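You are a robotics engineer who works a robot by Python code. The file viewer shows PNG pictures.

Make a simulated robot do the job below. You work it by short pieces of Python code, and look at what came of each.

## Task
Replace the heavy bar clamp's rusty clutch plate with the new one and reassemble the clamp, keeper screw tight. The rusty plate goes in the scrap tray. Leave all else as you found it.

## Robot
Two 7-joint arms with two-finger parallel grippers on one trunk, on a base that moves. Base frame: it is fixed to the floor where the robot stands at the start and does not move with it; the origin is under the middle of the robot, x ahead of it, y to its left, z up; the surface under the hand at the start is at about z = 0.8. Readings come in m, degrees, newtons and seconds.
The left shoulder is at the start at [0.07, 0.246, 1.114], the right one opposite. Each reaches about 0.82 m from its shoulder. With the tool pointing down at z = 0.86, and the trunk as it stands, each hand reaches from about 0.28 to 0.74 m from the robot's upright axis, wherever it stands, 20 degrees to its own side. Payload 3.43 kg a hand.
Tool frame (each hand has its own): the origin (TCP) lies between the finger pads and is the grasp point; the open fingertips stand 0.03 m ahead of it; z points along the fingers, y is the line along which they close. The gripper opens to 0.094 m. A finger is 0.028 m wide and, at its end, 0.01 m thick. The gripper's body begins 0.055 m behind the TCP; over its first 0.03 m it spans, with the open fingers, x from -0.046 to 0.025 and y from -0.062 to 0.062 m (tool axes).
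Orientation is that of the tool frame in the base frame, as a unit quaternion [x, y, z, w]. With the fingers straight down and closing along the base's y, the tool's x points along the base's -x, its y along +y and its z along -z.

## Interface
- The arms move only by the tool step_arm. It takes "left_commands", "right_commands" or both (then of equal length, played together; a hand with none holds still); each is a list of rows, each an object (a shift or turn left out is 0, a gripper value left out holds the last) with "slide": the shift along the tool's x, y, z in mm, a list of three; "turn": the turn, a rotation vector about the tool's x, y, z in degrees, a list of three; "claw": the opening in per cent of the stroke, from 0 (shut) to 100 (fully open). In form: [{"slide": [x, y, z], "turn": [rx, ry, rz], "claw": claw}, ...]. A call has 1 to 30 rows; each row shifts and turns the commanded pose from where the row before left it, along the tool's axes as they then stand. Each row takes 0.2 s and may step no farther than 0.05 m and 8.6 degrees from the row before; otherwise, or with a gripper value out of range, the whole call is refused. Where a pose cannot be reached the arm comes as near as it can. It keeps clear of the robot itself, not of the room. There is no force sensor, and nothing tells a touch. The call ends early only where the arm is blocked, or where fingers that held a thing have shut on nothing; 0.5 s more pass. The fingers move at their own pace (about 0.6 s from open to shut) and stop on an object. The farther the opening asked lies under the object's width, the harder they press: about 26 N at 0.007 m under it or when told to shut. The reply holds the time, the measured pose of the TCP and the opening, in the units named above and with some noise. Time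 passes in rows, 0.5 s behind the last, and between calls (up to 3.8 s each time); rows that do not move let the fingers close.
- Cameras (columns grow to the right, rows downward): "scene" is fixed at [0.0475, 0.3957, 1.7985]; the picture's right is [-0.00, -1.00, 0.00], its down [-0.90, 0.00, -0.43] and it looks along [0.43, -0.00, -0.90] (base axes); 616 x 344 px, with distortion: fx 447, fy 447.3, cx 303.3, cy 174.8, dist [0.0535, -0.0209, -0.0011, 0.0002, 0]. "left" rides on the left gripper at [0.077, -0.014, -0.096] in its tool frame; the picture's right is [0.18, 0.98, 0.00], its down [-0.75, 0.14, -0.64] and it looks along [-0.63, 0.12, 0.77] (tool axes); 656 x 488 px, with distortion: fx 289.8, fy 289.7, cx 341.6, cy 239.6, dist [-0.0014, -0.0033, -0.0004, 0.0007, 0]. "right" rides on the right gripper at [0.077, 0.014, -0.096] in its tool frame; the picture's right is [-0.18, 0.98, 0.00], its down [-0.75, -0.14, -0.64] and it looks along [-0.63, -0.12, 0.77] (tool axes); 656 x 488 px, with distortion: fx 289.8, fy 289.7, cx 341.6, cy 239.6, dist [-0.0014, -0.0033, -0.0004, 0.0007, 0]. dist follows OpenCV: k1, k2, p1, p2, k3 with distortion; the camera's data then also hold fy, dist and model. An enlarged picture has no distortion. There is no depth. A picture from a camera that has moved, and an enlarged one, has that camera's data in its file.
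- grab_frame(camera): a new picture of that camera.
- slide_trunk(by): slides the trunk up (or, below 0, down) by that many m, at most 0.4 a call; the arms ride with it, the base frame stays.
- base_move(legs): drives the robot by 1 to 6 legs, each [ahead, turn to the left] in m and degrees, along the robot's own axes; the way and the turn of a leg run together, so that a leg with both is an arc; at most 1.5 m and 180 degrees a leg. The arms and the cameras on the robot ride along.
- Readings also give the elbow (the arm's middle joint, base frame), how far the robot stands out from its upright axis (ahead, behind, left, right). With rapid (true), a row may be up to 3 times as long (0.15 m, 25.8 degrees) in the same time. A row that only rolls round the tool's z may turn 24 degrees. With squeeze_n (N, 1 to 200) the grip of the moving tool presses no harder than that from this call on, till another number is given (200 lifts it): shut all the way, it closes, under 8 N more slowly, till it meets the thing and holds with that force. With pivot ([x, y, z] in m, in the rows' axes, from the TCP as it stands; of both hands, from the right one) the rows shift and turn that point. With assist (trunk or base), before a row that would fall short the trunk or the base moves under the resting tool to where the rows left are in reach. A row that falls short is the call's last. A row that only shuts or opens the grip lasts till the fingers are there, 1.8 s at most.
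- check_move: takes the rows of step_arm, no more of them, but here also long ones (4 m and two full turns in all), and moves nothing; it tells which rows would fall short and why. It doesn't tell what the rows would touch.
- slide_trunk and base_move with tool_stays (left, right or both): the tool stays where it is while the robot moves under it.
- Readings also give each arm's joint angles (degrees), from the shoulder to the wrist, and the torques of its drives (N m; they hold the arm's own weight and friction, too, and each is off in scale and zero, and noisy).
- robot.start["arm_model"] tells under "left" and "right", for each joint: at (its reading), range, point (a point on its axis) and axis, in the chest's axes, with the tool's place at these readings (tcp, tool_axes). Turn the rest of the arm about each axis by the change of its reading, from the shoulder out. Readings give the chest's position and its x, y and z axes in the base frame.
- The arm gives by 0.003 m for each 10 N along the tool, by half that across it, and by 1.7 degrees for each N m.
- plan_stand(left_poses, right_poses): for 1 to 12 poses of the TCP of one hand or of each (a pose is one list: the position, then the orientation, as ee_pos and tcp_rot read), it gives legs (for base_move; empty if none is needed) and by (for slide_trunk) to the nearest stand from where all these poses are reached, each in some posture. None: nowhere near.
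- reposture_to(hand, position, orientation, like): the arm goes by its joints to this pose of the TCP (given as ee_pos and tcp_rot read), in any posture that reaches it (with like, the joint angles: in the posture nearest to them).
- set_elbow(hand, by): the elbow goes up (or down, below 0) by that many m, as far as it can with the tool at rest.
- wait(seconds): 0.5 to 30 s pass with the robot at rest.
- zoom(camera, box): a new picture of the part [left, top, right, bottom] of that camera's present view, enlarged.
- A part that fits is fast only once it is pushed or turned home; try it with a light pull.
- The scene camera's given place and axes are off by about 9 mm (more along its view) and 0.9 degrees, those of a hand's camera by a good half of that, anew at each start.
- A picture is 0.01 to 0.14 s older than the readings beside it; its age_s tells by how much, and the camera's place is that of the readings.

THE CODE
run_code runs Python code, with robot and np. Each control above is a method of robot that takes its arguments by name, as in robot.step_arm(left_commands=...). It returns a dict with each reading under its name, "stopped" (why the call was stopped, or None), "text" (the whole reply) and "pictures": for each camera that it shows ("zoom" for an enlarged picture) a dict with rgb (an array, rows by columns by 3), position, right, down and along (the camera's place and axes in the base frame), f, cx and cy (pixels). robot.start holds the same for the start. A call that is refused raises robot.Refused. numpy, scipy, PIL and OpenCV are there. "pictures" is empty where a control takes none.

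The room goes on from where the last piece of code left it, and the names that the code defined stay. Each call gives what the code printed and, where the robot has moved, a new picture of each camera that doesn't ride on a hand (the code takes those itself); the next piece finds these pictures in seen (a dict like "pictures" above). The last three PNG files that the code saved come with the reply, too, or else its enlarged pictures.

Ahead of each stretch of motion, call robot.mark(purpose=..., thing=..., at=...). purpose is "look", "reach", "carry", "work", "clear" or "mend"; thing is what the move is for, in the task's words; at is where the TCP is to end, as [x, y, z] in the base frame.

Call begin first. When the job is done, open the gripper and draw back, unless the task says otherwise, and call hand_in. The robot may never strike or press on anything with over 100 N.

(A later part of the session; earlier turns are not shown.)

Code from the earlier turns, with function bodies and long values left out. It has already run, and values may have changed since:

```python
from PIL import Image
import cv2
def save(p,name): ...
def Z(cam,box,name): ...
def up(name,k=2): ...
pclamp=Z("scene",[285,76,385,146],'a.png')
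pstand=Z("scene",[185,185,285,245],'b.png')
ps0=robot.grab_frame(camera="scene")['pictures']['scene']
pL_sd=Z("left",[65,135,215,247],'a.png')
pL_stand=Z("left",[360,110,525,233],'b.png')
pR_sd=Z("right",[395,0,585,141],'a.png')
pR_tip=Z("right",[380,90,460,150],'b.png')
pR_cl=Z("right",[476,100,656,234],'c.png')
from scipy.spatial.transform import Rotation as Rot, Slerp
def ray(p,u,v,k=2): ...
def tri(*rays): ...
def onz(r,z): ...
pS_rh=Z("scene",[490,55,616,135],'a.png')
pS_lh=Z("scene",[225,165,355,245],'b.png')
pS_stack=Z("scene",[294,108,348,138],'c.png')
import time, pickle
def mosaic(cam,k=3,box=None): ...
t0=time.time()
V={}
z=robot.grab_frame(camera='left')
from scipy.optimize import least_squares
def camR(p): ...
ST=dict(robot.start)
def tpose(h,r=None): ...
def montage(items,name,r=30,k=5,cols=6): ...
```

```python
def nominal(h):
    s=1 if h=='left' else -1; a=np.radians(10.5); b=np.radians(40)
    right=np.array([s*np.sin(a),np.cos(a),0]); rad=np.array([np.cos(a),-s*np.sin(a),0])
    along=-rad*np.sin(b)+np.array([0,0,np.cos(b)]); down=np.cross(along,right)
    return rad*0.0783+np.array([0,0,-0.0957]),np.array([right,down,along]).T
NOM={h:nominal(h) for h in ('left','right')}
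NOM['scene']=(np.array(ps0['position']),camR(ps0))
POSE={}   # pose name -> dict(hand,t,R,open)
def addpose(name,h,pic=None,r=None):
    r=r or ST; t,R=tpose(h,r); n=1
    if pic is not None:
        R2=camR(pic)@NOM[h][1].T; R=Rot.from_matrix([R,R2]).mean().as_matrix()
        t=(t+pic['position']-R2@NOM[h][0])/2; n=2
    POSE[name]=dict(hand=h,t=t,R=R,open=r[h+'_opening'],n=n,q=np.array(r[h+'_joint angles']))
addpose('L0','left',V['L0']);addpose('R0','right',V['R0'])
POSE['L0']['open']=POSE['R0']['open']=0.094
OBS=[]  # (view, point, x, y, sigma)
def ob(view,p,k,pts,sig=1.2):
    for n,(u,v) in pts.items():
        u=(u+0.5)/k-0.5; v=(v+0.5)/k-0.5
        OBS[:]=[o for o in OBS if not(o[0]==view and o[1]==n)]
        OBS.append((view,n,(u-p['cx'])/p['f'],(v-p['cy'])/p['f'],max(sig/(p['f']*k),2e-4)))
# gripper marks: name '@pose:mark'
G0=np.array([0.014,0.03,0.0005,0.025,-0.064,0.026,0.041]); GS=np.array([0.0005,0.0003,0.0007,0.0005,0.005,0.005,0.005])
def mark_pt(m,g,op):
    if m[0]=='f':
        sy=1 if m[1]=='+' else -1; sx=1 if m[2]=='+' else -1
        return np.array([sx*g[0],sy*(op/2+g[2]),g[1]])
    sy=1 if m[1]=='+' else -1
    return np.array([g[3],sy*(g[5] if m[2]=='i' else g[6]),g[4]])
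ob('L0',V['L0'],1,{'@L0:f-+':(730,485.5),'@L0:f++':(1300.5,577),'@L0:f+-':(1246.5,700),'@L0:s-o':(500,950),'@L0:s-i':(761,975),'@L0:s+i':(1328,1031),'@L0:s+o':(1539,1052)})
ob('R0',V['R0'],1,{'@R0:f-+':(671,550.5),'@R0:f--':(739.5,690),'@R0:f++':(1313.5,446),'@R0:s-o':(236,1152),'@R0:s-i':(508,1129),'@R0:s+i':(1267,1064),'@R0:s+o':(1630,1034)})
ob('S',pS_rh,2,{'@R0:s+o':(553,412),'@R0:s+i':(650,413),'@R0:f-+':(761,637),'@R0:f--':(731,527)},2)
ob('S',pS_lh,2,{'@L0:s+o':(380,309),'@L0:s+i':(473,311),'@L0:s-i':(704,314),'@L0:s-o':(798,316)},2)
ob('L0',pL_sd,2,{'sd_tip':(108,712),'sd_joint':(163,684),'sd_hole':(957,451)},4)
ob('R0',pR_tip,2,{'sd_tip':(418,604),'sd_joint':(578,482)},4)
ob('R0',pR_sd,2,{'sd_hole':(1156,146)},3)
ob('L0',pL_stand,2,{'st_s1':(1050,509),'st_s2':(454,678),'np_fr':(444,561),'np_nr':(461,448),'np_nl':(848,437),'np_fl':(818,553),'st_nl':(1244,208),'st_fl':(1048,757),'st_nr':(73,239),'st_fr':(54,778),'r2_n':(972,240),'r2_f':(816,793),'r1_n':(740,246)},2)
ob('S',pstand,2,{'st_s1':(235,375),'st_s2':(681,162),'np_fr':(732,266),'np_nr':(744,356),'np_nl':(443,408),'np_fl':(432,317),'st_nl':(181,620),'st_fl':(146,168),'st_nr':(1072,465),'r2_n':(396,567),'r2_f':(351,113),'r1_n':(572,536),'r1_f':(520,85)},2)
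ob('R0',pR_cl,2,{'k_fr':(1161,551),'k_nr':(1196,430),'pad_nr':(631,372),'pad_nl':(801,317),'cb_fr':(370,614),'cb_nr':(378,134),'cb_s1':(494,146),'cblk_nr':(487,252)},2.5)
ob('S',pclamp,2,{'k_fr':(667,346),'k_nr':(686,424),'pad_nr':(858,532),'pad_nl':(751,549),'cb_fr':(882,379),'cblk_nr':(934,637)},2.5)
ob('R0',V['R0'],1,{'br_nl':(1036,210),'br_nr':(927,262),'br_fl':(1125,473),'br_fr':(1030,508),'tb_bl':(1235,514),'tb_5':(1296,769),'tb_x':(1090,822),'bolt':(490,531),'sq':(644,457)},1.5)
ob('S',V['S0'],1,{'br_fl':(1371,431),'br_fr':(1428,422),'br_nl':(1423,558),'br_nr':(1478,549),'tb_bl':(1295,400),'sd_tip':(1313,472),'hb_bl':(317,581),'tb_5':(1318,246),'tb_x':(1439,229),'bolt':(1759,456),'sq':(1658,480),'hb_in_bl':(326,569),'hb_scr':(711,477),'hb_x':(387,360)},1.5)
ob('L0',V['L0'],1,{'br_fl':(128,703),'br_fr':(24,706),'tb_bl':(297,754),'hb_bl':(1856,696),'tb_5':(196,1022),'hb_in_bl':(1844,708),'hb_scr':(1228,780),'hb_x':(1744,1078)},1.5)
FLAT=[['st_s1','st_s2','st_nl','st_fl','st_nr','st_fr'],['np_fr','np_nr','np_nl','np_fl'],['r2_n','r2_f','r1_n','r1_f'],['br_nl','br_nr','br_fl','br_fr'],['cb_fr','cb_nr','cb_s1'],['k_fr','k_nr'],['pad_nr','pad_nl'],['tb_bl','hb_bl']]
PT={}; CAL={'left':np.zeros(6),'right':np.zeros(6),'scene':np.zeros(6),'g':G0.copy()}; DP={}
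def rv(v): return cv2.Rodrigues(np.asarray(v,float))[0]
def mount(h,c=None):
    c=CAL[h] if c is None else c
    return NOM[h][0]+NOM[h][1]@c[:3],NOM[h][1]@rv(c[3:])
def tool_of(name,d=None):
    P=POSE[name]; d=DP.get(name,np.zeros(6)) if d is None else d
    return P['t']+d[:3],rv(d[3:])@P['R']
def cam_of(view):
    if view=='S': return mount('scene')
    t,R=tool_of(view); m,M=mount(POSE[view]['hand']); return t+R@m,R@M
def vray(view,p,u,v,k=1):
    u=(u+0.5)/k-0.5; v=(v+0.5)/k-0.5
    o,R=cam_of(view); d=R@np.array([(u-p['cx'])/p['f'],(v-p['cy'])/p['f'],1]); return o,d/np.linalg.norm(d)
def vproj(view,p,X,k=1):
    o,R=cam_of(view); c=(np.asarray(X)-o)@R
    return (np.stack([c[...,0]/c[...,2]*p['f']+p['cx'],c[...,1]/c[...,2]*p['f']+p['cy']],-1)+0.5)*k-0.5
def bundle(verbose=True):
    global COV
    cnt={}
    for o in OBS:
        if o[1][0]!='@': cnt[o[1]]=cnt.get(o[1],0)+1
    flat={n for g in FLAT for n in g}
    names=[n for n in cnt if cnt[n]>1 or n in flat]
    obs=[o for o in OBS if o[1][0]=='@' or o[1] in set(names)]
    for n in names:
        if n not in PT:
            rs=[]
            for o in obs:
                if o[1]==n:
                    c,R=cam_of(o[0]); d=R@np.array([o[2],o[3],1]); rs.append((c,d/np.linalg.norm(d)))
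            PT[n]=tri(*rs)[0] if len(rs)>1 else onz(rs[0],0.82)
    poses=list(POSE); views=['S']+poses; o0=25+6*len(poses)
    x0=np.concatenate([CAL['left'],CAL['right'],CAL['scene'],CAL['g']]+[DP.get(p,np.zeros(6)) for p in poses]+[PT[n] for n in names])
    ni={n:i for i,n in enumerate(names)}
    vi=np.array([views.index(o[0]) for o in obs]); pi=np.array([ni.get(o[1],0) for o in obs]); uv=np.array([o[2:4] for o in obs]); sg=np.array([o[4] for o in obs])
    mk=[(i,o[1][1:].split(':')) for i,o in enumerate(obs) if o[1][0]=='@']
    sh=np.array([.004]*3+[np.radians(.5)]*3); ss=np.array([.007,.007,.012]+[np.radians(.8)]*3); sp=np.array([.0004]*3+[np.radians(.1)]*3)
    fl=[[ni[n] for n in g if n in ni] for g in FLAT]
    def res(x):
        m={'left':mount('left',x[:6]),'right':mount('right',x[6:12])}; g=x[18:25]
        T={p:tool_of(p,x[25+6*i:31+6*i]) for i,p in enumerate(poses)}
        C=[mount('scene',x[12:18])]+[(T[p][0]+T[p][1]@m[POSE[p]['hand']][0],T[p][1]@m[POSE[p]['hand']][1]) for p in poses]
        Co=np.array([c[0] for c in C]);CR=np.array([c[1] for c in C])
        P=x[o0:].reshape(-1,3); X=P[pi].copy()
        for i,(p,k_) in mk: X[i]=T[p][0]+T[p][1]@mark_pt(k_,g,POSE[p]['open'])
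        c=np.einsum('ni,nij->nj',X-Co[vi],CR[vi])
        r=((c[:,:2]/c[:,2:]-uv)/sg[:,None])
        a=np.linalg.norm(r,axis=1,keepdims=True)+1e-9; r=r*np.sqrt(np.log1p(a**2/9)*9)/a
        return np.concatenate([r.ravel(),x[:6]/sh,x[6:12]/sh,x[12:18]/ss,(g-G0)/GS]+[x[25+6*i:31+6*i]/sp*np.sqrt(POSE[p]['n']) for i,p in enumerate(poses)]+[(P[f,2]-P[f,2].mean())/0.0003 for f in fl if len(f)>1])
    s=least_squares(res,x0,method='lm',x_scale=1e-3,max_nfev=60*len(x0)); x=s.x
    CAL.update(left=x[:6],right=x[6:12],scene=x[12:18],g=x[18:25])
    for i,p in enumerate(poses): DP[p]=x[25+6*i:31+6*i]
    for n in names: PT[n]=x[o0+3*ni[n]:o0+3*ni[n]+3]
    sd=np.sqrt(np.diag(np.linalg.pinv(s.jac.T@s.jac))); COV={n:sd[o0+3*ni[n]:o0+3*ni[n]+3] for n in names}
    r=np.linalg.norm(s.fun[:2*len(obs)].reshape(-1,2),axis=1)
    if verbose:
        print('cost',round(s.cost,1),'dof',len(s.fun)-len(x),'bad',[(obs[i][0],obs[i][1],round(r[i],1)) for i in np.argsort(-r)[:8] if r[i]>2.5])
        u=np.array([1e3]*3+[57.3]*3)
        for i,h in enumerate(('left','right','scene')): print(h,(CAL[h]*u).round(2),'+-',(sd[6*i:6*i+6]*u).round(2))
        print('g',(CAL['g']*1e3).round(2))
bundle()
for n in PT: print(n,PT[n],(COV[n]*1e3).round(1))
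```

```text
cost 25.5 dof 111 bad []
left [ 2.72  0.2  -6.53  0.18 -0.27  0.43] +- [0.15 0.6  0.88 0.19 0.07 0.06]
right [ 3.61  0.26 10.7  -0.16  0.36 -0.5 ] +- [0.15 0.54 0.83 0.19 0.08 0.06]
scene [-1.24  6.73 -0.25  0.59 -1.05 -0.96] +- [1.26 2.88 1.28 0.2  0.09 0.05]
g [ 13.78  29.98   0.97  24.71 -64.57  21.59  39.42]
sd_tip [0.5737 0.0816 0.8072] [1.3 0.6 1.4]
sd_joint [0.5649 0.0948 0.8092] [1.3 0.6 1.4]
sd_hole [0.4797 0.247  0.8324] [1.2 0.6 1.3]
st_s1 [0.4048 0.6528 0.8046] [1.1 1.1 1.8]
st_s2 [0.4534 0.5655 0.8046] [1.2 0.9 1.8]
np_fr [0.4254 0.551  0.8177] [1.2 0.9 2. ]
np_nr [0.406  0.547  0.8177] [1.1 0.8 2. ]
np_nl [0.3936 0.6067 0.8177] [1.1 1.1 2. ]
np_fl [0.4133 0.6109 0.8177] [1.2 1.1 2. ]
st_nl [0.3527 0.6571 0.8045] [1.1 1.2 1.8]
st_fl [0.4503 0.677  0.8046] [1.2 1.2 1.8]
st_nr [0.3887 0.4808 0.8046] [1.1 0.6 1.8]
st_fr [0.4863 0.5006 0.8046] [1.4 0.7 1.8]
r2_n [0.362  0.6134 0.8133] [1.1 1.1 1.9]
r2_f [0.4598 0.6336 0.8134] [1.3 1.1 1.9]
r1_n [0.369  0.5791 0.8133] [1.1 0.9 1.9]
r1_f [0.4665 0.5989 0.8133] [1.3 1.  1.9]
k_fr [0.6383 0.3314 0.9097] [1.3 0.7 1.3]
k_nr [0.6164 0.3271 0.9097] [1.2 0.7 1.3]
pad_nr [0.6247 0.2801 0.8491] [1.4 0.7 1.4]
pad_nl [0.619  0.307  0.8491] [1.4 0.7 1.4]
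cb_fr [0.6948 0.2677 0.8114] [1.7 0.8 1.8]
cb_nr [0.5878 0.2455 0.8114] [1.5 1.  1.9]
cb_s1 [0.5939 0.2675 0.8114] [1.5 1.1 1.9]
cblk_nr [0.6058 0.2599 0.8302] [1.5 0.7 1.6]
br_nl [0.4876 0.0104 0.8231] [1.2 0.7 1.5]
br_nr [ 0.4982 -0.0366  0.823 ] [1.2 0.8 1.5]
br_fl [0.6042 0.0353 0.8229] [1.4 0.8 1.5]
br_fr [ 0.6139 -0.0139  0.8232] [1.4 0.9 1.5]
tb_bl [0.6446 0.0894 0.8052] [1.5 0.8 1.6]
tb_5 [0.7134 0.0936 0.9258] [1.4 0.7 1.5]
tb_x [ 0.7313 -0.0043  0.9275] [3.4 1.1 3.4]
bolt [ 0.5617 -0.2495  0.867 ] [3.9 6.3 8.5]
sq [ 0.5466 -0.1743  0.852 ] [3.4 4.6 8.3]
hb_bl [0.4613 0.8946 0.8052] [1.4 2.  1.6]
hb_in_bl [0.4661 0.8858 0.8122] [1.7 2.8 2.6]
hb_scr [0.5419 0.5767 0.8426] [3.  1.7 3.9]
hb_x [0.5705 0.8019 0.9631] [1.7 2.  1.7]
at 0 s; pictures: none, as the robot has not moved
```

```python
d=PT['st_nl']-PT['st_nr']+PT['st_fl']-PT['st_fr']; print('stand yaw',np.degrees(np.arctan2(-d[0],d[1])))
YAW=11.5
RT=Rot.from_euler('z',YAW,degrees=True).as_matrix()
def T(X): return (np.asarray(X)@RT)*1000     # base -> bench axes, mm
def B(a,b=None,z=None):
    v=np.array(a if b is None else [a,b,z],float); return v@RT.T/1000
def ona(r,a):
    o,d=r; return o+d*(a/1000-o@RT[:,0])/(d@RT[:,0])
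np.set_printoptions(precision=1)
for n in PT: print(n,T(PT[n]),end='; ')
ac=(T(PT['k_fr'])[0]+T(PT['k_nr'])[0])/2; print('\nac',ac)
S=lambda p,u,v,k=2: vray('S',p,u,v,k)
for n,(u,v),da in [('cap front bottom L',(385,176),-7),('cap front bottom R',(538,153),-7),('cap front top L',(384,131),-7),('cap front top R',(541,107),-7),('cap back top L',(374,78),6),('cap back top R',(527,55),6),('bar L',(396,178),0),('bar R',(513,159),0),('handle top',(865,100),0),('handle L',(803,130),0),('handle R',(918,130),0),('handle low L',(777,320),0),('handle low R',(880,320),0)]:
    print(n,T(ona(S(pclamp,u,v),ac+da)))
for n,(u,v),da in [('screw top',(947,157),0),('screw L',(893,172),0),('screw R',(999,172),0),('collar nl',(376,316),-11),('collar nr',(760,261),-11),('collar fl',(345,130),10),('collar fr',(708,74),10),('keeper nl bottom',(356,384),-11),('keeper nr bottom',(1098,268),-11),('slot nl',(419,241),-3.5),('slot nr',(688,202),-3.5),('slot fl',(407,174),3.5),('plate nl',(150,412),-10),('plate fl',(118,251),10),('plate end n',(106,383),-6),('plate end f',(87,290),6),('p3 bottom',(151,425),-10),('p2 bottom',(151,439),-10),('p1 bottom',(151,452),-10),('p right end',(733,365),-10),('jaw nl',(337,447),-12),('jaw nr',(789,383),-12)]:
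    print(n,T(ona(S(pS_stack,u,v),ac+da)))
# instruction board plane
p0=PT['hb_bl']; upv=PT['hb_x']-p0; upv-=RT[:,1]*(upv@RT[:,1]); upv/=np.linalg.norm(upv); nb=np.cross(RT[:,1],upv); print('lean',np.degrees(np.arccos(upv[2])))
def onp(r,p,n): o,d=r; return o+d*((p-o)@n)/(d@n)
print('board TR',T(onp(S(V['S0'],782,153,1),p0,nb)),'TL',T(onp(S(V['S0'],171,229,1),p0,nb)),'BR',T(onp(vray('L0',V['L0'],1041,696),p0,nb)))
print('track board TL',T(onp(S(V['S0'],1324,41,1),PT['tb_bl'],nb)))
for n,(u,v),z in [('table nl',(280,818),.8),('table n',(1000,688),.8),('table back',(1150,218),.8),('table back2',(830,268),.8),('leg L',(571,891),0),('leg L2',(616,884),0),('leg M',(1146,789),0),('leg M2',(1185,783),0),('wall floor',(540,1000),0),('base',(1180,977),.2)]:
    print(n,T(onz(S(V['S0'],u,v,1),z)))
for n,(u,v),z in [('tray rim nr',(794,520),.825),('nl',(1051,512),.825),('fl',(1050,681),.825),('fr',(826,686),.825),('bottom n',(930,490),.8),('floor f',(930,655),.802),('hole',(1186,544),.822)]:
    print(n,T(onz(vray('L0',V['L0'],u,v),z)))
np.set_printoptions(precision=4)
```

```text
stand yaw 11.547576427913164
sd_tip [578.5 -34.4 807.2]; sd_joint [572.5 -19.8 809.2]; sd_hole [519.3 146.4 832.4]; st_s1 [526.8 559.  804.6]; st_s2 [557.1 463.7 804.6]; np_fr [526.7 455.1 817.7]; np_nr [506.9 455.1 817.7]; np_nl [506.6 516.  817.7]; np_fl [526.8 516.2 817.7]; st_nl [476.6 573.6 804.5]; st_fl [576.2 573.6 804.6]; st_nr [476.7 393.6 804.6]; st_fr [576.4 393.6 804.6]; r2_n [477.  528.9 813.3]; r2_f [576.9 529.2 813.4]; r1_n [477.  493.9 813.3]; r1_f [576.6 493.8 813.3]; k_fr [691.5 197.5 909.7]; k_nr [669.3 197.6 909.7]; pad_nr [668.  149.9 849.1]; pad_nl [667.8 177.4 849.1]; cb_fr [734.2 123.8 811.4]; cb_nr [624.9 123.4 811.4]; cb_s1 [635.3 143.8 811.4]; cblk_nr [645.5 133.9 830.2]; br_nl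 [479.9 -87.  823.1]; br_nr [ 480.9 -135.1  823. ]; br_fl [599.1 -85.9 822.9]; br_fr [ 598.8 -136.   823.2]; tb_bl [649.4 -40.9 805.2]; tb_5 [717.7 -50.6 925.8]; tb_x [ 715.8 -150.   927.5]; bolt [ 500.7 -356.5  867. ]; sq [ 500.9 -279.8  852. ]; hb_bl [630.3 784.7 805.2]; hb_in_bl [633.3 775.1 812.2]; hb_scr [646.  457.1 842.6]; hb_x [718.9 672.  963.1]; 
ac 680.3875330359801
cap front bottom L [ 673.4  269.9 1020.1]
cap front bottom R [ 673.4  236.7 1019.8]
cap front top L [ 673.4  270.3 1035.9]
cap front top R [ 673.4  236.7 1035.8]
cap back top L [ 686.4  269.9 1037. ]
cap back top R [ 686.4  237.1 1036.8]
bar L [ 680.4  266.1 1008.9]
bar R [ 680.4  240.4 1009.2]
handle top [ 680.4  162.7 1010.9]
handle L [ 680.4  175.7 1003.4]
handle R [680.4 149.2 996.8]
handle low L [680.4 175.  930.4]
handle low R [680.4 149.7 923.5]
screw top [680.4 211.  914.6]
screw L [680.4 216.6 913.3]
screw R [680.4 205.3 910.2]
collar nl [669.4 272.7 919.2]
collar nr [669.4 233.  918. ]
collar fl [690.4 272.  921.6]
collar fr [690.4 234.2 921.4]
keeper nl bottom [669.4 274.7 906.9]
keeper nr bottom [669.4 197.1 906.5]
slot nl [676.9 266.9 920. ]
slot nr [676.9 239.  919.3]
slot fl [683.9 266.8 921.8]
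plate nl [670.4 296.  906.3]
plate fl [690.4 295.8 905.9]
plate end n [674.4 299.8 906.7]
plate end f [686.4 299.7 905.8]
p3 bottom [670.4 295.9 903.7]
p2 bottom [670.4 296.  901. ]
p1 bottom [670.4 296.  898.5]
p right end [670.4 234.8 897.4]
jaw nl [668.4 276.9 897. ]
jaw nr [668.4 229.2 895.4]
lean 29.27977487899205
board TR [ 773.4  360.8 1060.4] TL [ 778.   778.1 1068.5] BR [625.9 364.6 797.3]
track board TL [ 796.7  -41.3 1067.9]
table nl [441.2 811.7 800. ]
table n [443.3 260.3 800. ]
table back [864.7  29.3 800. ]
table back2 [863.6 329.3 800. ]
leg L [531.4 776.9   0. ]
leg L2 [529.8 717.7   0. ]
leg M [526.9  -1.2   0. ]
leg M2 [525.3 -55.3   0. ]
wall floor [401.9 825.3   0. ]
base [264.7  58.3 200. ]
tray rim nr [507.9 262.5 825. ]
nl [507.  369.8 825. ]
fl [595.  368.9 825. ]
fr [595.3 261.  825. ]
bottom n [507.6 317.4 800. ]
floor f [594.6 309.3 802. ]
hole [524.9 427.8 822. ]
at 0 s; pictures: none, as the robot has not moved
```

```python
def lldist(r,p,d):
    o,e=r; n=np.cross(e,d); n/=np.linalg.norm(n)
    s=np.linalg.lstsq(np.array([d,-e]).T,o-p,rcond=None)[0][0]
    return (o-p)@n,s
Lup=[(155,675),(300,624),(497,553),(520,468),(560,445),(620,426),(700,377),(780,339),(860,311),(905,292),(945,272)]
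Ldn=[(170,703),(320,648),(518,576),(625,617),(660,603),(700,586),(800,573),(880,549),(960,520),(1010,504),(1050,494)]
Rup=[(133,822),(340,668),(553,509),(545,436),(575,411),(620,384),(663,349),(760,251),(860,170),(960,94),(1043,32),(1078,2)]
Rdn=[(149,842),(360,687),(570,534),(645,555),(675,523),(737,483),(830,437),(920,380),(1030,300),(1141,227),(1190,189)]
sets=[[vray('L0',pL_sd,u,v,2) for u,v in Lup],[vray('L0',pL_sd,u,v,2) for u,v in Ldn],[vray('R0',pR_sd,u,v,2) for u,v in Rup],[vray('R0',pR_sd,u,v,2) for u,v in Rdn]]
knots=np.array([.108,.122,.135,.15,.165,.18,.195,.21])
def f(x,show=False):
    p=x[:3]; d=np.array([np.cos(x[3])*np.cos(x[4]),np.sin(x[3])*np.cos(x[4]),np.sin(x[4])]); r=list((p-PT['sd_tip'])*0.5)
    for S_ in sets:
        for i,ry in enumerate(S_):
            e,s=lldist(ry,p,d); r.append(abs(e)-(x[5] if i<3 else np.interp(s,knots,x[6:])))
            if show: print('(%.0f %.1f)'%(s*1e3,e*1e3),end=' ')
        if show: print()
    return np.array(r+list(np.diff(x[6:])*0.01))*1e3
s=least_squares(f,np.r_[PT['sd_tip'],np.radians(120),0.05,0.003,[0.016]*8]); f(s.x,True)
print(T(s.x[:3]),np.degrees(s.x[3])-YAW,np.degrees(s.x[4]),s.x[5:]*1e3,s.cost)
sd_tip=s.x[:3].copy(); sd_dir=np.array([np.cos(s.x[3])*np.cos(s.x[4]),np.sin(s.x[3])*np.cos(s.x[4]),np.sin(s.x[4])])
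for pt in [(1229,90),(1215,30),(1185,2)]: print(lldist(vray('R0',pR_sd,*pt,2),sd_tip,sd_dir))
h=PT['sd_hole']-sd_tip; print('hole',h@sd_dir,T(h-sd_dir*(h@sd_dir)))
AM=robot.start['arm_model']
def fk(h,q,full=False):
    m=AM[h]; R=np.eye(3); t=np.zeros(3); pts=[];axs=[]
    for i in range(7):
        p=np.array(m['point'][i]); a=np.array(m['axis'][i]); a=a/np.linalg.norm(a)
        pts.append(R@p+t); axs.append(R@a)
        Ri=rv(a*np.radians(q[i]-m['at'][i])); t=t+R@(p-Ri@p); R=R@Ri
    out=(R@np.array(m['tcp'])+t,R@np.array(m['tool_axes']).T)
    return out+(np.array(pts),np.array(axs)) if full else out
def ik(h,t,R,q0,chest,it=60):
    ct,cR=chest; t=cR.T@(t-ct); R=cR.T@R; q=np.array(q0,float); lo,hi=np.array(AM[h]['range']).T
    for _ in range(it):
        p,Q,pts,axs=fk(h,q,True); e=np.r_[t-p,0.3*Rot.from_matrix(R@Q.T).as_rotvec()]
        if np.linalg.norm(e)<1e-5: break
        J=np.vstack([np.cross(axs,p-pts).T,0.3*axs.T])
        w=np.clip(np.minimum(q-lo,hi-q)/25,0.15,1); Jw=J*w
        dq=w*(Jw.T@np.linalg.solve(Jw@Jw.T+1e-5*np.eye(6),e))
        q=np.clip(q+np.degrees(dq)*min(1,0.2/(np.abs(dq).max()+1e-9)),lo,hi)
    return q,np.linalg.norm(e)
print(fk('left',ST['left_joint angles'])[0],fk('right',ST['right_joint angles'])[0])
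```

```text
(13 -2.6) (47 -2.3) (90 -2.1) (104 -12.7) (113 -13.7) (125 -13.2) (144 -15.7) (160 -16.7) (176 -16.4) (184 -16.7) (192 -17.3) 
(13 2.4) (48 2.3) (91 2.2) (106 13.5) (114 13.3) (122 12.9) (141 16.0) (157 16.5) (173 16.4) (182 16.6) (190 17.1) 
(16 -2.4) (61 -2.4) (102 -2.5) (107 -13.6) (112 -13.9) (120 -12.9) (128 -13.2) (146 -16.4) (162 -17.0) (178 -16.9) (190 -16.7) (195 -17.1) 
(16 2.6) (62 2.7) (103 2.9) (111 13.7) (117 12.2) (128 12.9) (142 15.8) (156 16.8) (174 16.6) (190 17.4) (198 17.0) 
[578.4857 -34.28   807.1723] 108.67299936904473 2.490416325103511 [ 2.4431 13.5667 12.6499 14.4384 17.1079 16.5604 16.5566 17.2548 15.6668] 2.050108962582507
(np.float64(0.007935171242122006), np.float64(0.20688446539668312))
(np.float64(-0.0008561950034479899), np.float64(0.20844218497784534))
(np.float64(-0.0070800645583784004), np.float64(0.2066656961303776))
hole 0.19104615179901743 [ 1.9419 -0.1213 16.9376]
[ 0.3437  0.4357 -0.0574] [0.489  0.0017 0.0165]
at 0 s; pictures: none, as the robot has not moved
```

```python
def Rz(d): return Rot.from_euler('z',d,degrees=True).as_matrix()
def Ry(d): return Rot.from_euler('y',d,degrees=True).as_matrix()
def Rx(d): return Rot.from_euler('x',d,degrees=True).as_matrix()
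def down(xdir,tilt=0):
    """tool down, tool x toward bench angle xdir; tilt>0 leans the wrist toward tool +x"""
    return RT@Rz(xdir)@np.diag([1.,-1,-1])@Ry(-tilt)
def chest(x,y,hd,z=1.1135): return np.array([x,y,z]),Rz(hd)
def simulate(h,q,ch,way,verbose=True):
    p,R=fk(h,q); p=ch[0]+ch[1]@p; R=ch[1]@R; out={}
    for name,t,Q in way:
        dv=Rot.from_matrix(Q@R.T).as_rotvec(); n=int(max(np.linalg.norm(t-p)/0.03,np.linalg.norm(dv)/0.1))+1; em=0
        for s in np.linspace(0,1,n+1)[1:]:
            q,e=ik(h,p+(t-p)*s,rv(dv*s)@R,q,ch); em=max(em,e)
        p,R=t,Q; out[name]=q
        if verbose: print(h,name,q.round(0),'err %.1f'%(em*1e3),'elbow',T(ch[0]+ch[1]@fk(h,q,True)[2][3]).round(0))
    return out
SDY=108.7
def handover(P,az,dip):
    """tip direction az (bench), dip below level; P: left's grip point on the axis"""
    t=RT@np.array([np.cos(np.radians(az))*np.cos(np.radians(dip)),np.sin(np.radians(az))*np.cos(np.radians(dip)),-np.sin(np.radians(dip))])
    RL=down(az,dip); 
    return t,(P-RL[:,2]*0.018,RL),(P-t*0.054,down(az+180,90-dip))
for L,ang,dz in [(0.16,36,0),(0.16,36,0.06)]:
    a=np.radians(ang); ch=chest(L/a*np.sin(a),L/a*(1-np.cos(a)),ang,1.1135+dz); print(T(ch[0]))
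    t,(pl,Rl),(pr,Rr)=handover(B(540,200,1020),115,40)
    simulate('left',ST['left_joint angles'],ch,[('pick',B(542,74,830),down(SDY+180)),('mid',B(540,140,980),down(200,15)),('hand',pl,Rl),('cap',B(680,253,1055),down(90)),('capdown',B(570,220,835),down(90)),('keeper',B(680,275,940),down(90,35)),('keeperup',B(680,275,1085),down(90,35)),('keeperdown',B(560,200,835),down(90,35)),('plate',B(680,305,932),down(90,10)),('plateup',B(680,305,1080),down(90,10)),('stand',B(517,525,843),down(90,10)),('tray',B(550,350,835),down(90,10))])
    for ro in (90,-90):
        simulate('right',ST['right_joint angles'],ch,[('hand',pr,Rr@Rz(ro)),('screw',B(680,211,1080),down(200)),('park',B(600,130,1030),down(235))])
```

```text
[ 156.3694   17.816  1113.5   ]
left pick [128. -23.  44.  92. -23. -48. 169.] err 48.7 elbow [ 370.  240. 1256.]
left mid [130.   8.  66. 110. -50. -74. 108.] err 0.0 elbow [ 320.  380. 1293.]
left hand [101.  48.  89. 118. -47. -66.  -6.] err 0.0 elbow [ 228.  537. 1155.]
left cap [ 110.    5.   81.   57.  -31. -116.  -24.] err 0.0 elbow [ 371.  379. 1208.]
left capdown [ 95.  19.  71.  96. -62. -86. -14.] err 0.0 elbow [ 347.  450. 1127.]
left keeper [ 87.  18.  91.  59. -29. -96. -48.] err 0.0 elbow [ 350.  446. 1102.]
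left keeperup [ 101.   15.   94.   52.  -15. -113.  -36.] err 0.0 elbow [ 355.  430. 1170.]
left keeperdown [ 78.  34.  85.  97. -52. -70. -42.] err 0.0 elbow [ 290.  498. 1056.]
left plate [  95.   15.   82.   62.  -43. -100.  -39.] err 0.0 elbow [ 358.  433. 1135.]
left plateup [ 108.   11.   85.   52.  -25. -119.  -31.] err 0.0 elbow [ 358.  409. 1202.]
left stand [ 86.  57.  83.  86. -53. -94. -60.] err 0.0 elbow [ 188.  553. 1096.]
left tray [ 86.  43.  80.  98. -60. -87. -36.] err 0.0 elbow [ 255.  527. 1094.]
right hand [147.  38.  37. 119.  11. -41.  24.] err 0.0 elbow [ 525. -267. 1302.]
right screw [142.  -6.  29.  68.  14. -90.  61.] err 0.0 elbow [ 481.  -54. 1324.]
right park [155.   8.  34. 105.  -4. -70.  30.] err 0.0 elbow [ 465. -141. 1365.]
right hand [165.   0.  11. 119.  79. -65. 167.] err 0.0 elbow [ 412. -131. 1386.]
right screw [142.  -7.  28.  68.  15. -90.  61.] err 0.0 elbow [ 480.  -53. 1324.]
right park [155.   8.  33. 105.  -3. -70.  29.] err 0.0 elbow [ 462. -139. 1366.]
[ 156.3694   17.816  1173.5   ]
left pick [117. -23.  41.  88. -33. -44. 172.] err 19.7 elbow [ 391.  251. 1272.]
left mid [116.  10.  68. 111. -65. -79. 117.] err 0.0 elbow [ 352.  400. 1289.]
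left hand [ 93.  49.  88. 119. -56. -61.  -8.] err 0.0 elbow [ 229.  540. 1182.]
left cap [ 104.    7.   81.   62.  -39. -109.  -25.] err 0.0 elbow [ 375.  392. 1238.]
left capdown [ 87.  17.  69.  92. -70. -81. -16.] err 0.0 elbow [ 351.  443. 1149.]
left keeper [ 81.  17.  92.  56. -34. -92. -54.] err 0.0 elbow [ 351.  440. 1131.]
left keeperup [  95.   17.   94.   57.  -22. -106.  -40.] err 0.0 elbow [ 352.  442. 1199.]
left keeperdown [ 70.  31.  85.  91. -57. -66. -47.] err 0.0 elbow [ 291.  487. 1083.]
left plate [ 89.  15.  82.  61. -49. -94. -42.] err 0.0 elbow [ 360.  431. 1163.]
left plateup [ 102.   14.   86.   59.  -33. -112.  -33.] err 0.0 elbow [ 358.  425. 1233.]
left stand [ 78.  55.  83.  81. -59. -86. -65.] err 0.0 elbow [ 197.  548. 1132.]
left tray [ 79.  41.  79.  94. -67. -81. -40.] err 0.0 elbow [ 261.  519. 1124.]
right hand [138.  39.  37. 121.   6. -33.  17.] err 0.0 elbow [ 551. -257. 1335.]
right screw [139.  -8.  26.  73.  10. -80.  57.] err 0.0 elbow [ 489.  -45. 1372.]
right park [150.   4.  30. 108.  -8. -59.  26.] err 0.0 elbow [ 475. -114. 1413.]
right hand [156.   2.  12. 121.  80. -57. 154.] err 0.0 elbow [ 454. -121. 1427.]
right screw [140.  -9.  25.  73.  12. -79.  56.] err 0.0 elbow [ 485.  -42. 1373.]
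right park [152.   2.  29. 108.  -5. -58.  23.] err 0.0 elbow [ 467. -108. 1416.]
at 0 s; pictures: none, as the robot has not moved
```

```python
rng=np.random.default_rng(0)
def sols(h,t,R,ch,n=40,c=(110,20,70,90,-40,-70,100)):
    out=[]
    for _ in range(n):
        q,e=ik(h,t,R,np.clip(np.array(c)+rng.normal(size=7)*30,*np.array(AM[h]['range']).T),ch)
        if e<1e-4: out.append(q)
    return sorted(out,key=lambda q:q[0])
for L,ang,dz in [(0.16,36,0),(0.16,28,0.05),(0.13,30,0.05)]:
    a=np.radians(ang); ch=chest(L/a*np.sin(a),L/a*(1-np.cos(a)),ang,1.1135+dz); print(L,ang,dz,T(ch[0]))
    ss=sols('left',B(542,74,830),down(SDY+180),ch)
    for q in ss[::max(1,len(ss)//5)]: print('  pick',q.round(0))
    print('  screw',ik('right',B(680,211,1100),down(200),ST['right_joint angles'],ch))
    print('  cap',ik('left',B(680,253,1085),down(90),[104,7,81,62,-39,-109,-25],ch))
def q4(R): return Rot.from_matrix(R).as_quat().round(5).tolist()
r=robot.plan_stand(left_poses=[list(B(542,74,830))+q4(down(SDY+180)),list(B(680,253,1085))+q4(down(90)),list(B(517,525,843))+q4(down(90,10)),list(B(680,275,940))+q4(down(90,35))],right_poses=[list(B(680,211,1100))+q4(down(200))])
print(r['text'])
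```

```text
0.16 36 0 [ 156.3694   17.816  1113.5   ]
  pick [126. -22.  46.  92. -26. -49. 172.]
  pick [126. -22.  46.  92. -26. -49. 172.]
  pick [127. -22.  45.  92. -25. -49. 171.]
  pick [128. -23.  45.  92. -23. -48. 170.]
  pick [128. -23.  44.  92. -23. -48. 169.]
  screw (array([142.7995,  -6.0659,  29.3378,  65.7506,  15.2425, -94.3986,  62.6662]), np.float64(2.9653164140598447e-07))
  cap (array([ 111.5392,    3.048 ,   82.7817,   53.0684,  -27.3697, -121.5775,  -22.531 ]), np.float64(6.958860926580481e-07))
0.16 28 0.05 [ 158.2618    6.9099 1163.5   ]
  pick [  15.  -10.  137.   99. -107. -158. -154.]
  pick [124. -20.  36.  98. -30. -37. 172.]
  pick [124. -20.  36.  98. -30. -37. 172.]
  pick [125. -21.  35.  98. -27. -36. 170.]
  pick [125. -22.  34.  98. -25. -35. 168.]
  pick [127. -23.  34.  98. -22. -34. 166.]
  screw (array([131.4019, -15.239 ,  35.9233,  53.7438,  10.5459, -94.2574,  63.4059]), np.float64(1.7356114160724457e-07))
  cap (array([ 109.5221,   21.801 ,   79.4917,   73.3878,  -34.8191, -112.8573,  -19.2072]), np.float64(3.1200751148935284e-06))
0.13 30 0.05 [ 128.2804    7.846  1163.5   ]
  pick [118. -19.  38.  89. -31. -45. 172.]
  pick [118. -19.  38.  89. -31. -45. 172.]
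  pick [119. -20.  36.  89. -28. -43. 170.]
  pick [120. -21.  36.  89. -27. -43. 169.]
  pick [120. -21.  35.  89. -25. -42. 168.]
  pick [121. -22.  35.  89. -24. -42. 167.]
  screw (array([127.674 , -13.8657,  32.8132,  47.8212,  11.637 , -97.432 ,  62.0361]), np.float64(7.488314632430747e-06))
  cap (array([ 107.0042,   11.6696,   80.5561,   58.1619,  -34.6056, -115.0665,  -24.6327]), np.float64(1.7290250785118201e-07))
legs: [[0.0, 45.0], [0.3182, 0.0], [0.0, -45.0]]
by: 0.1
at 0 s; pictures: scene
```

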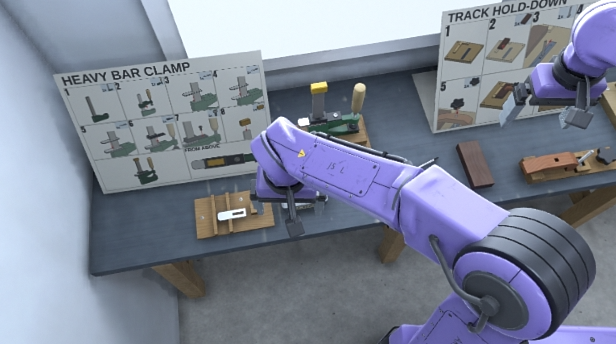

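```python
LOG=[]
def upd(r):
    for k,v in r.items():
        if k not in ('pictures',): ST[k]=v
    LOG.append({k:v for k,v in r.items() if k!='pictures'})
    return r
def chest_now(): return np.array(ST['chest position']),np.array(ST['chest axes']).T
def status(h):
    t,R=tpose(h); Q=RT.T@R
    print(h,'T',T(t).round(1),'x',Q[:,0].round(3),'z',Q[:,2].round(3),'open %.1f'%(ST[h+'_opening']*1e3),'q',ST[h+'_joint angles'],'tq',ST[h+'_joint torques'])
def mark(p,thing,at): robot.mark(purpose=p,thing=thing,at=[round(float(v),4) for v in at])
mark('reach','screwdriver',B(542,74,830))
r=upd(robot.base_move(legs=[[0.16,36]])); print(r['text'])
```

```text
t: 2.3
left_ee_pos: [0.1673, 0.6025, 1.0555]
left_tcp_rot: [-0.311, 0.95, 0.0, 0.0]
left_opening: 0.0943
left_joint angles: [169.7, -11.2, -42.1, 121.6, 36.9, -69.7, -31.1]
left_joint torques: [7.97, -3.6, -1.7, -6.51, -0.09, 0.13, -0.02]
left_elbow: [0.1407, 0.3025, 1.3915]
right_ee_pos: [0.5409, 0.339, 1.1302]
right_tcp_rot: [-0.311, 0.95, 0.0, 0.001]
right_opening: 0.0938
right_joint angles: [152.6, -5.9, 37.0, 76.0, 16.3, -94.2, 66.4]
right_joint torques: [13.31, 6.57, 1.9, -7.18, -0.18, 0.18, -0.13]
right_elbow: [0.4415, 0.0206, 1.3571]
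trunk travel left (down, up): [-0.694, 0.146]
robot x, y, heading: [0.1448, 0.0476, 36.3]
stands out: [0.546, 0.272, 0.498, 0.309]
chest position: [0.1491, 0.0473, 1.1133]
chest axes: [[0.8065, 0.5913, 0.0006], [-0.5913, 0.8065, 0.0006], [-0.0002, -0.0008, 1.0]]
at 2 s; pictures: scene
```

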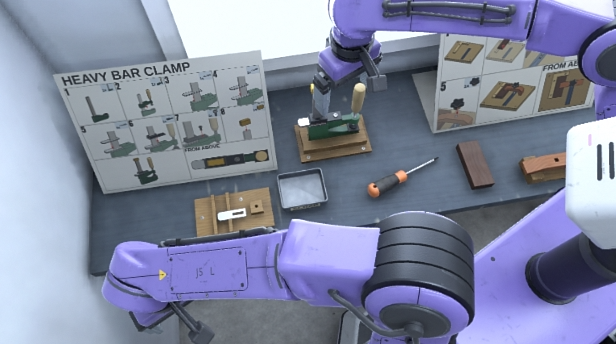

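```python
V['L1']=mosaic('left',box=(0,0,656,320)); addpose('L1','left',V['L1'])
V['R1']=mosaic('right',box=(0,0,656,320)); addpose('R1','right',V['R1'])
V['S1']=mosaic('scene',k=5,box=(185,75,450,245))
save(V['L1'],'a.png');save(V['R1'],'b.png');save(V['S1'],'c.png')
```

```text
at 2 s; pictures: a.png, b.png, c.png
```

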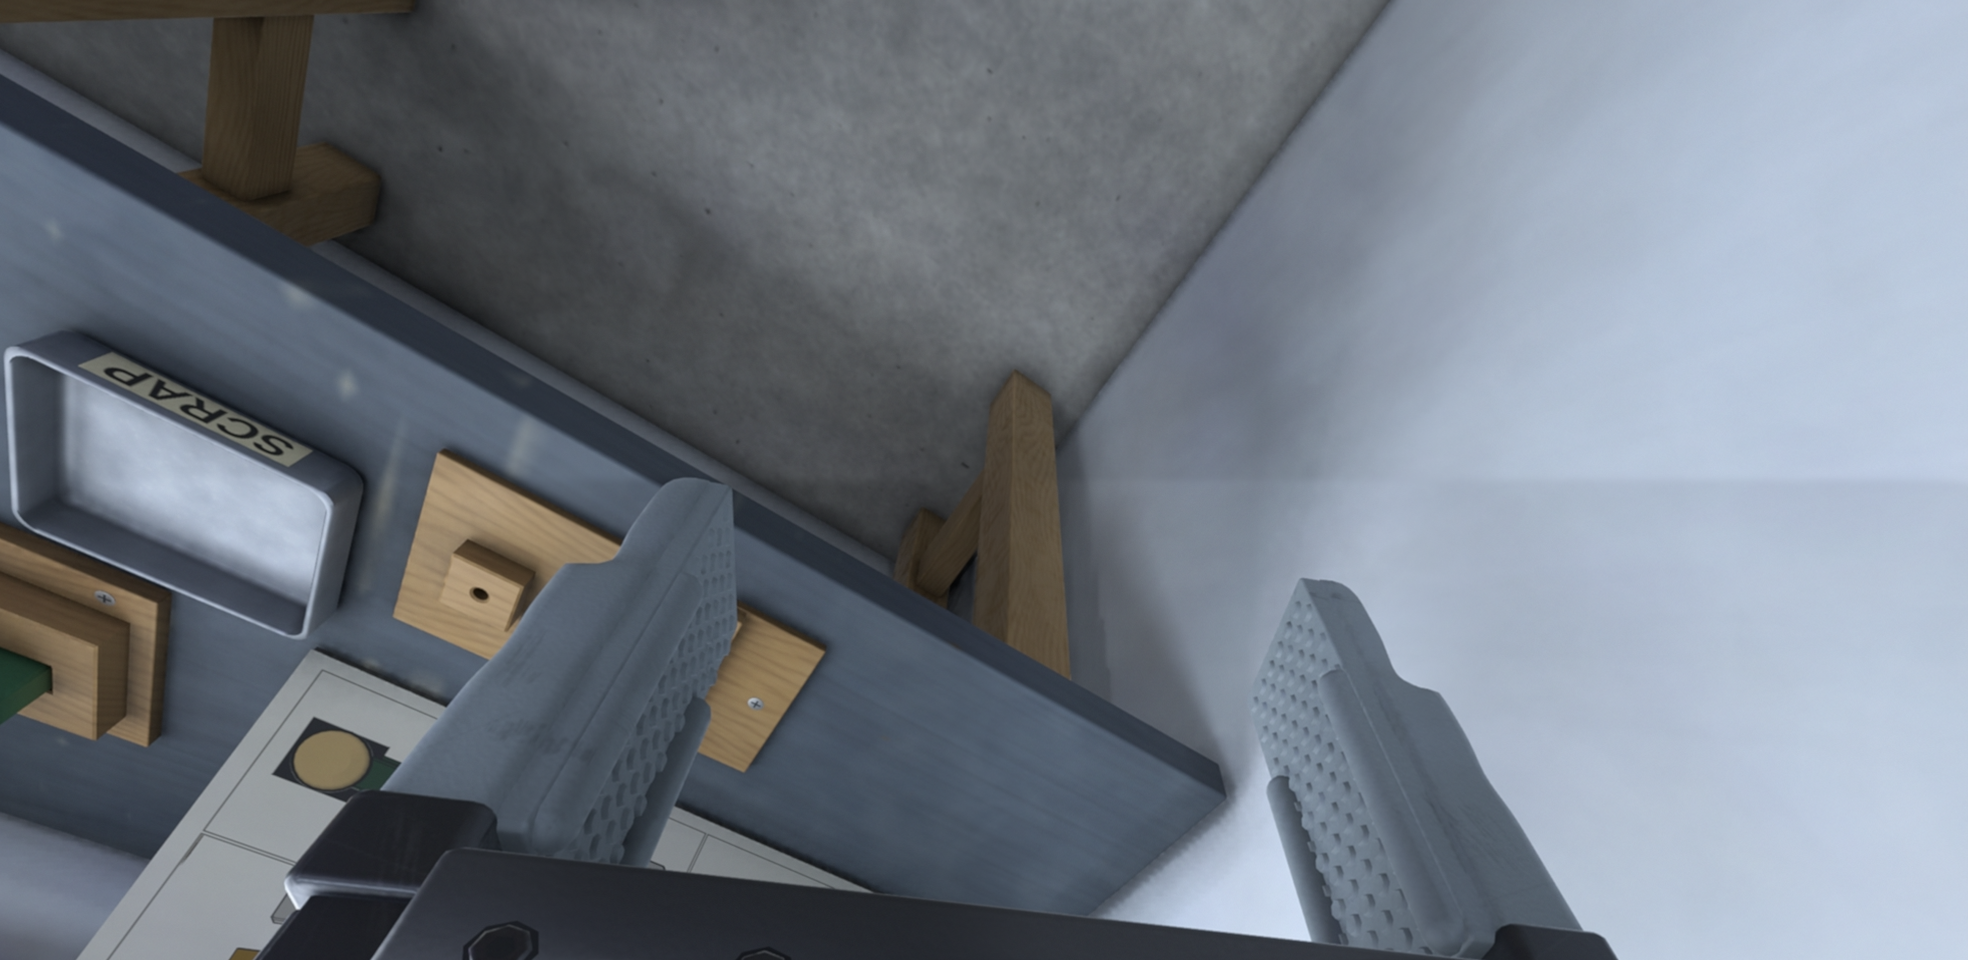

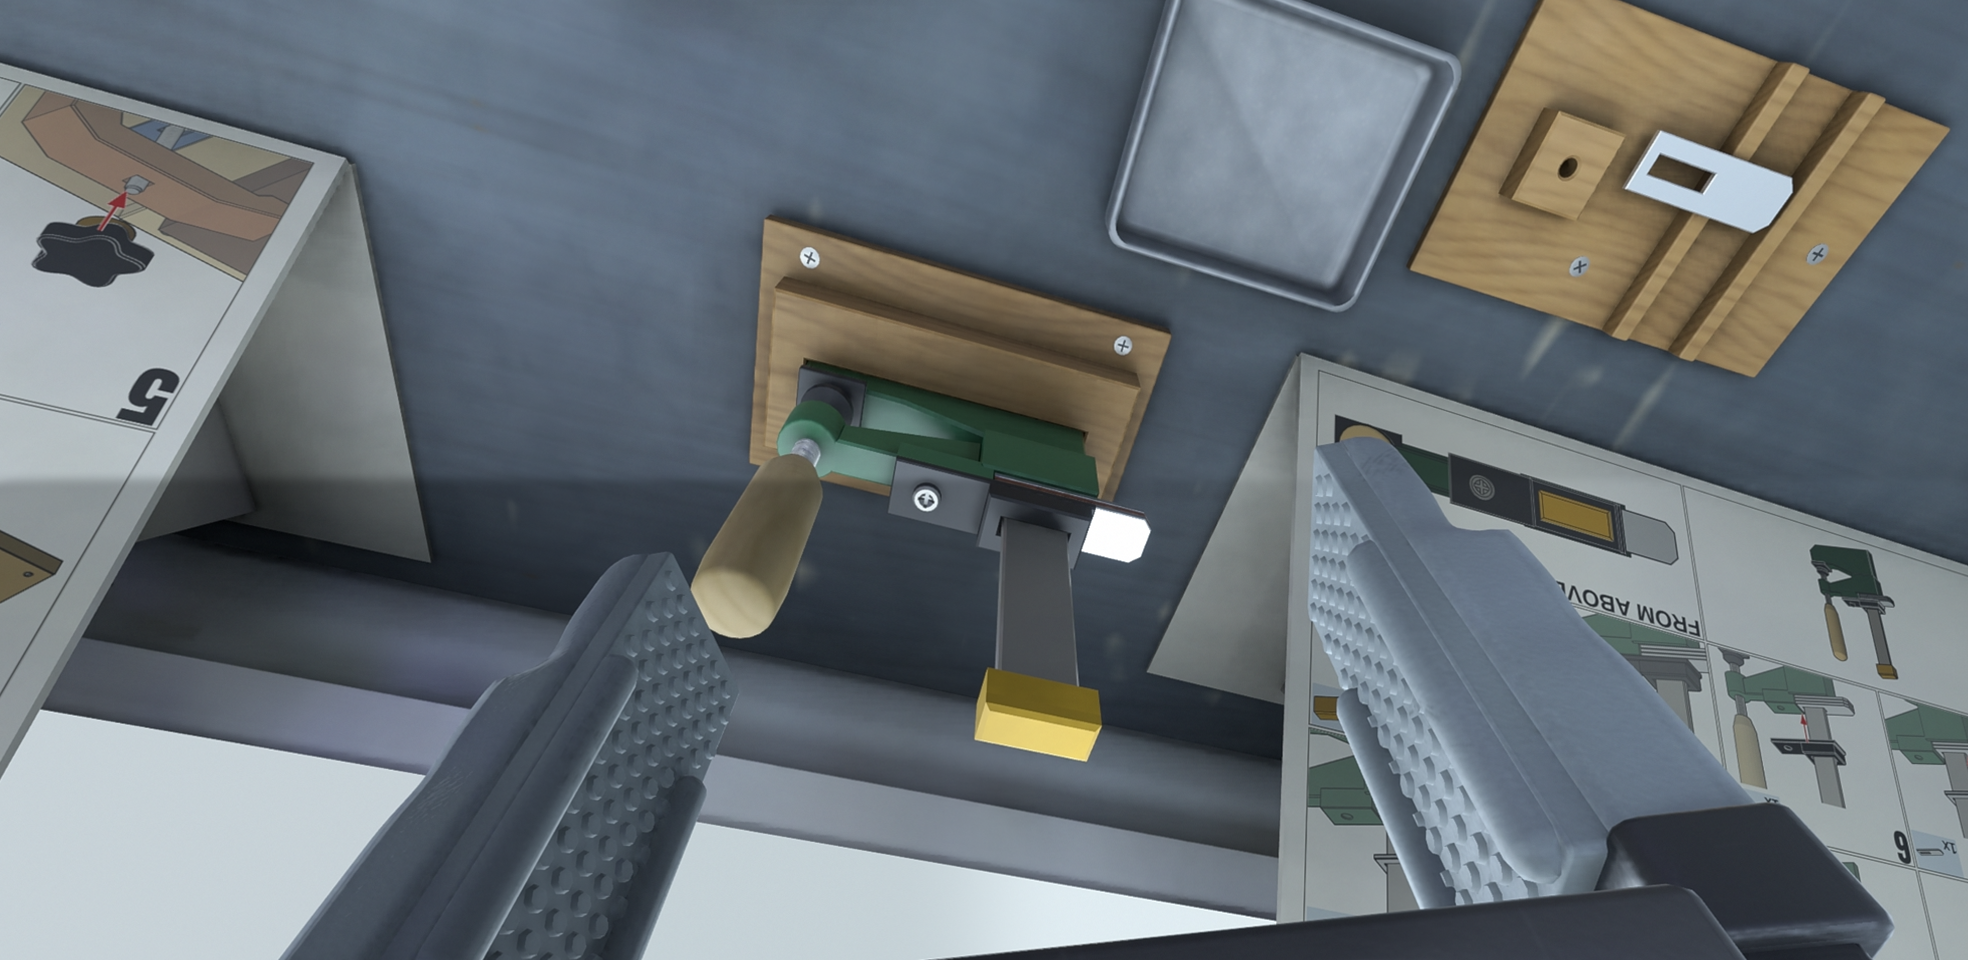

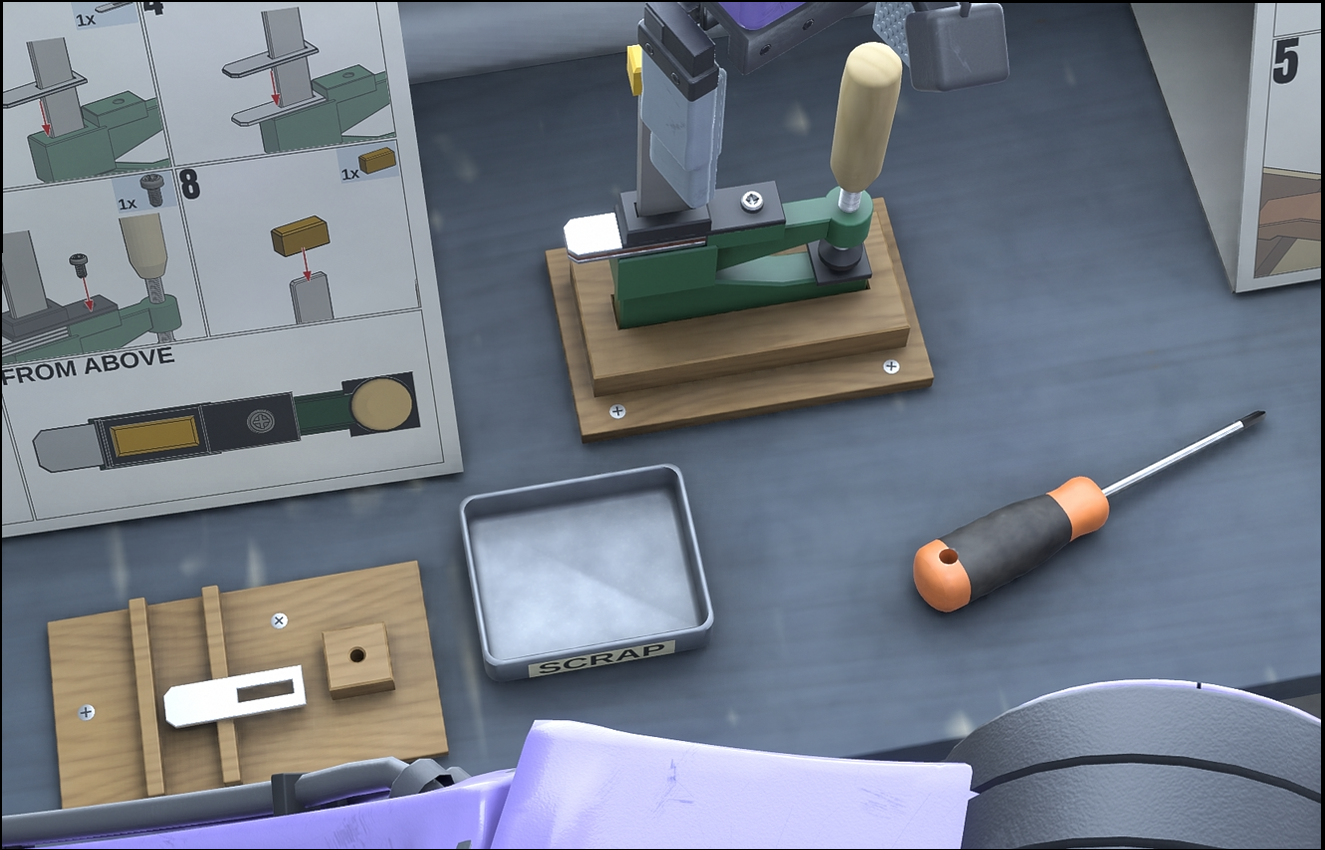

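```python
pR1_k=Z('right',[290,130,390,205],'a.png');up('a.png')
pR1_c=Z('right',[305,200,385,260],'b.png')
pR1_s=Z('right',[495,10,615,100],'c.png');up('c.png')
```

```text
at 2 s; pictures: a.png, b.png, c.png
```

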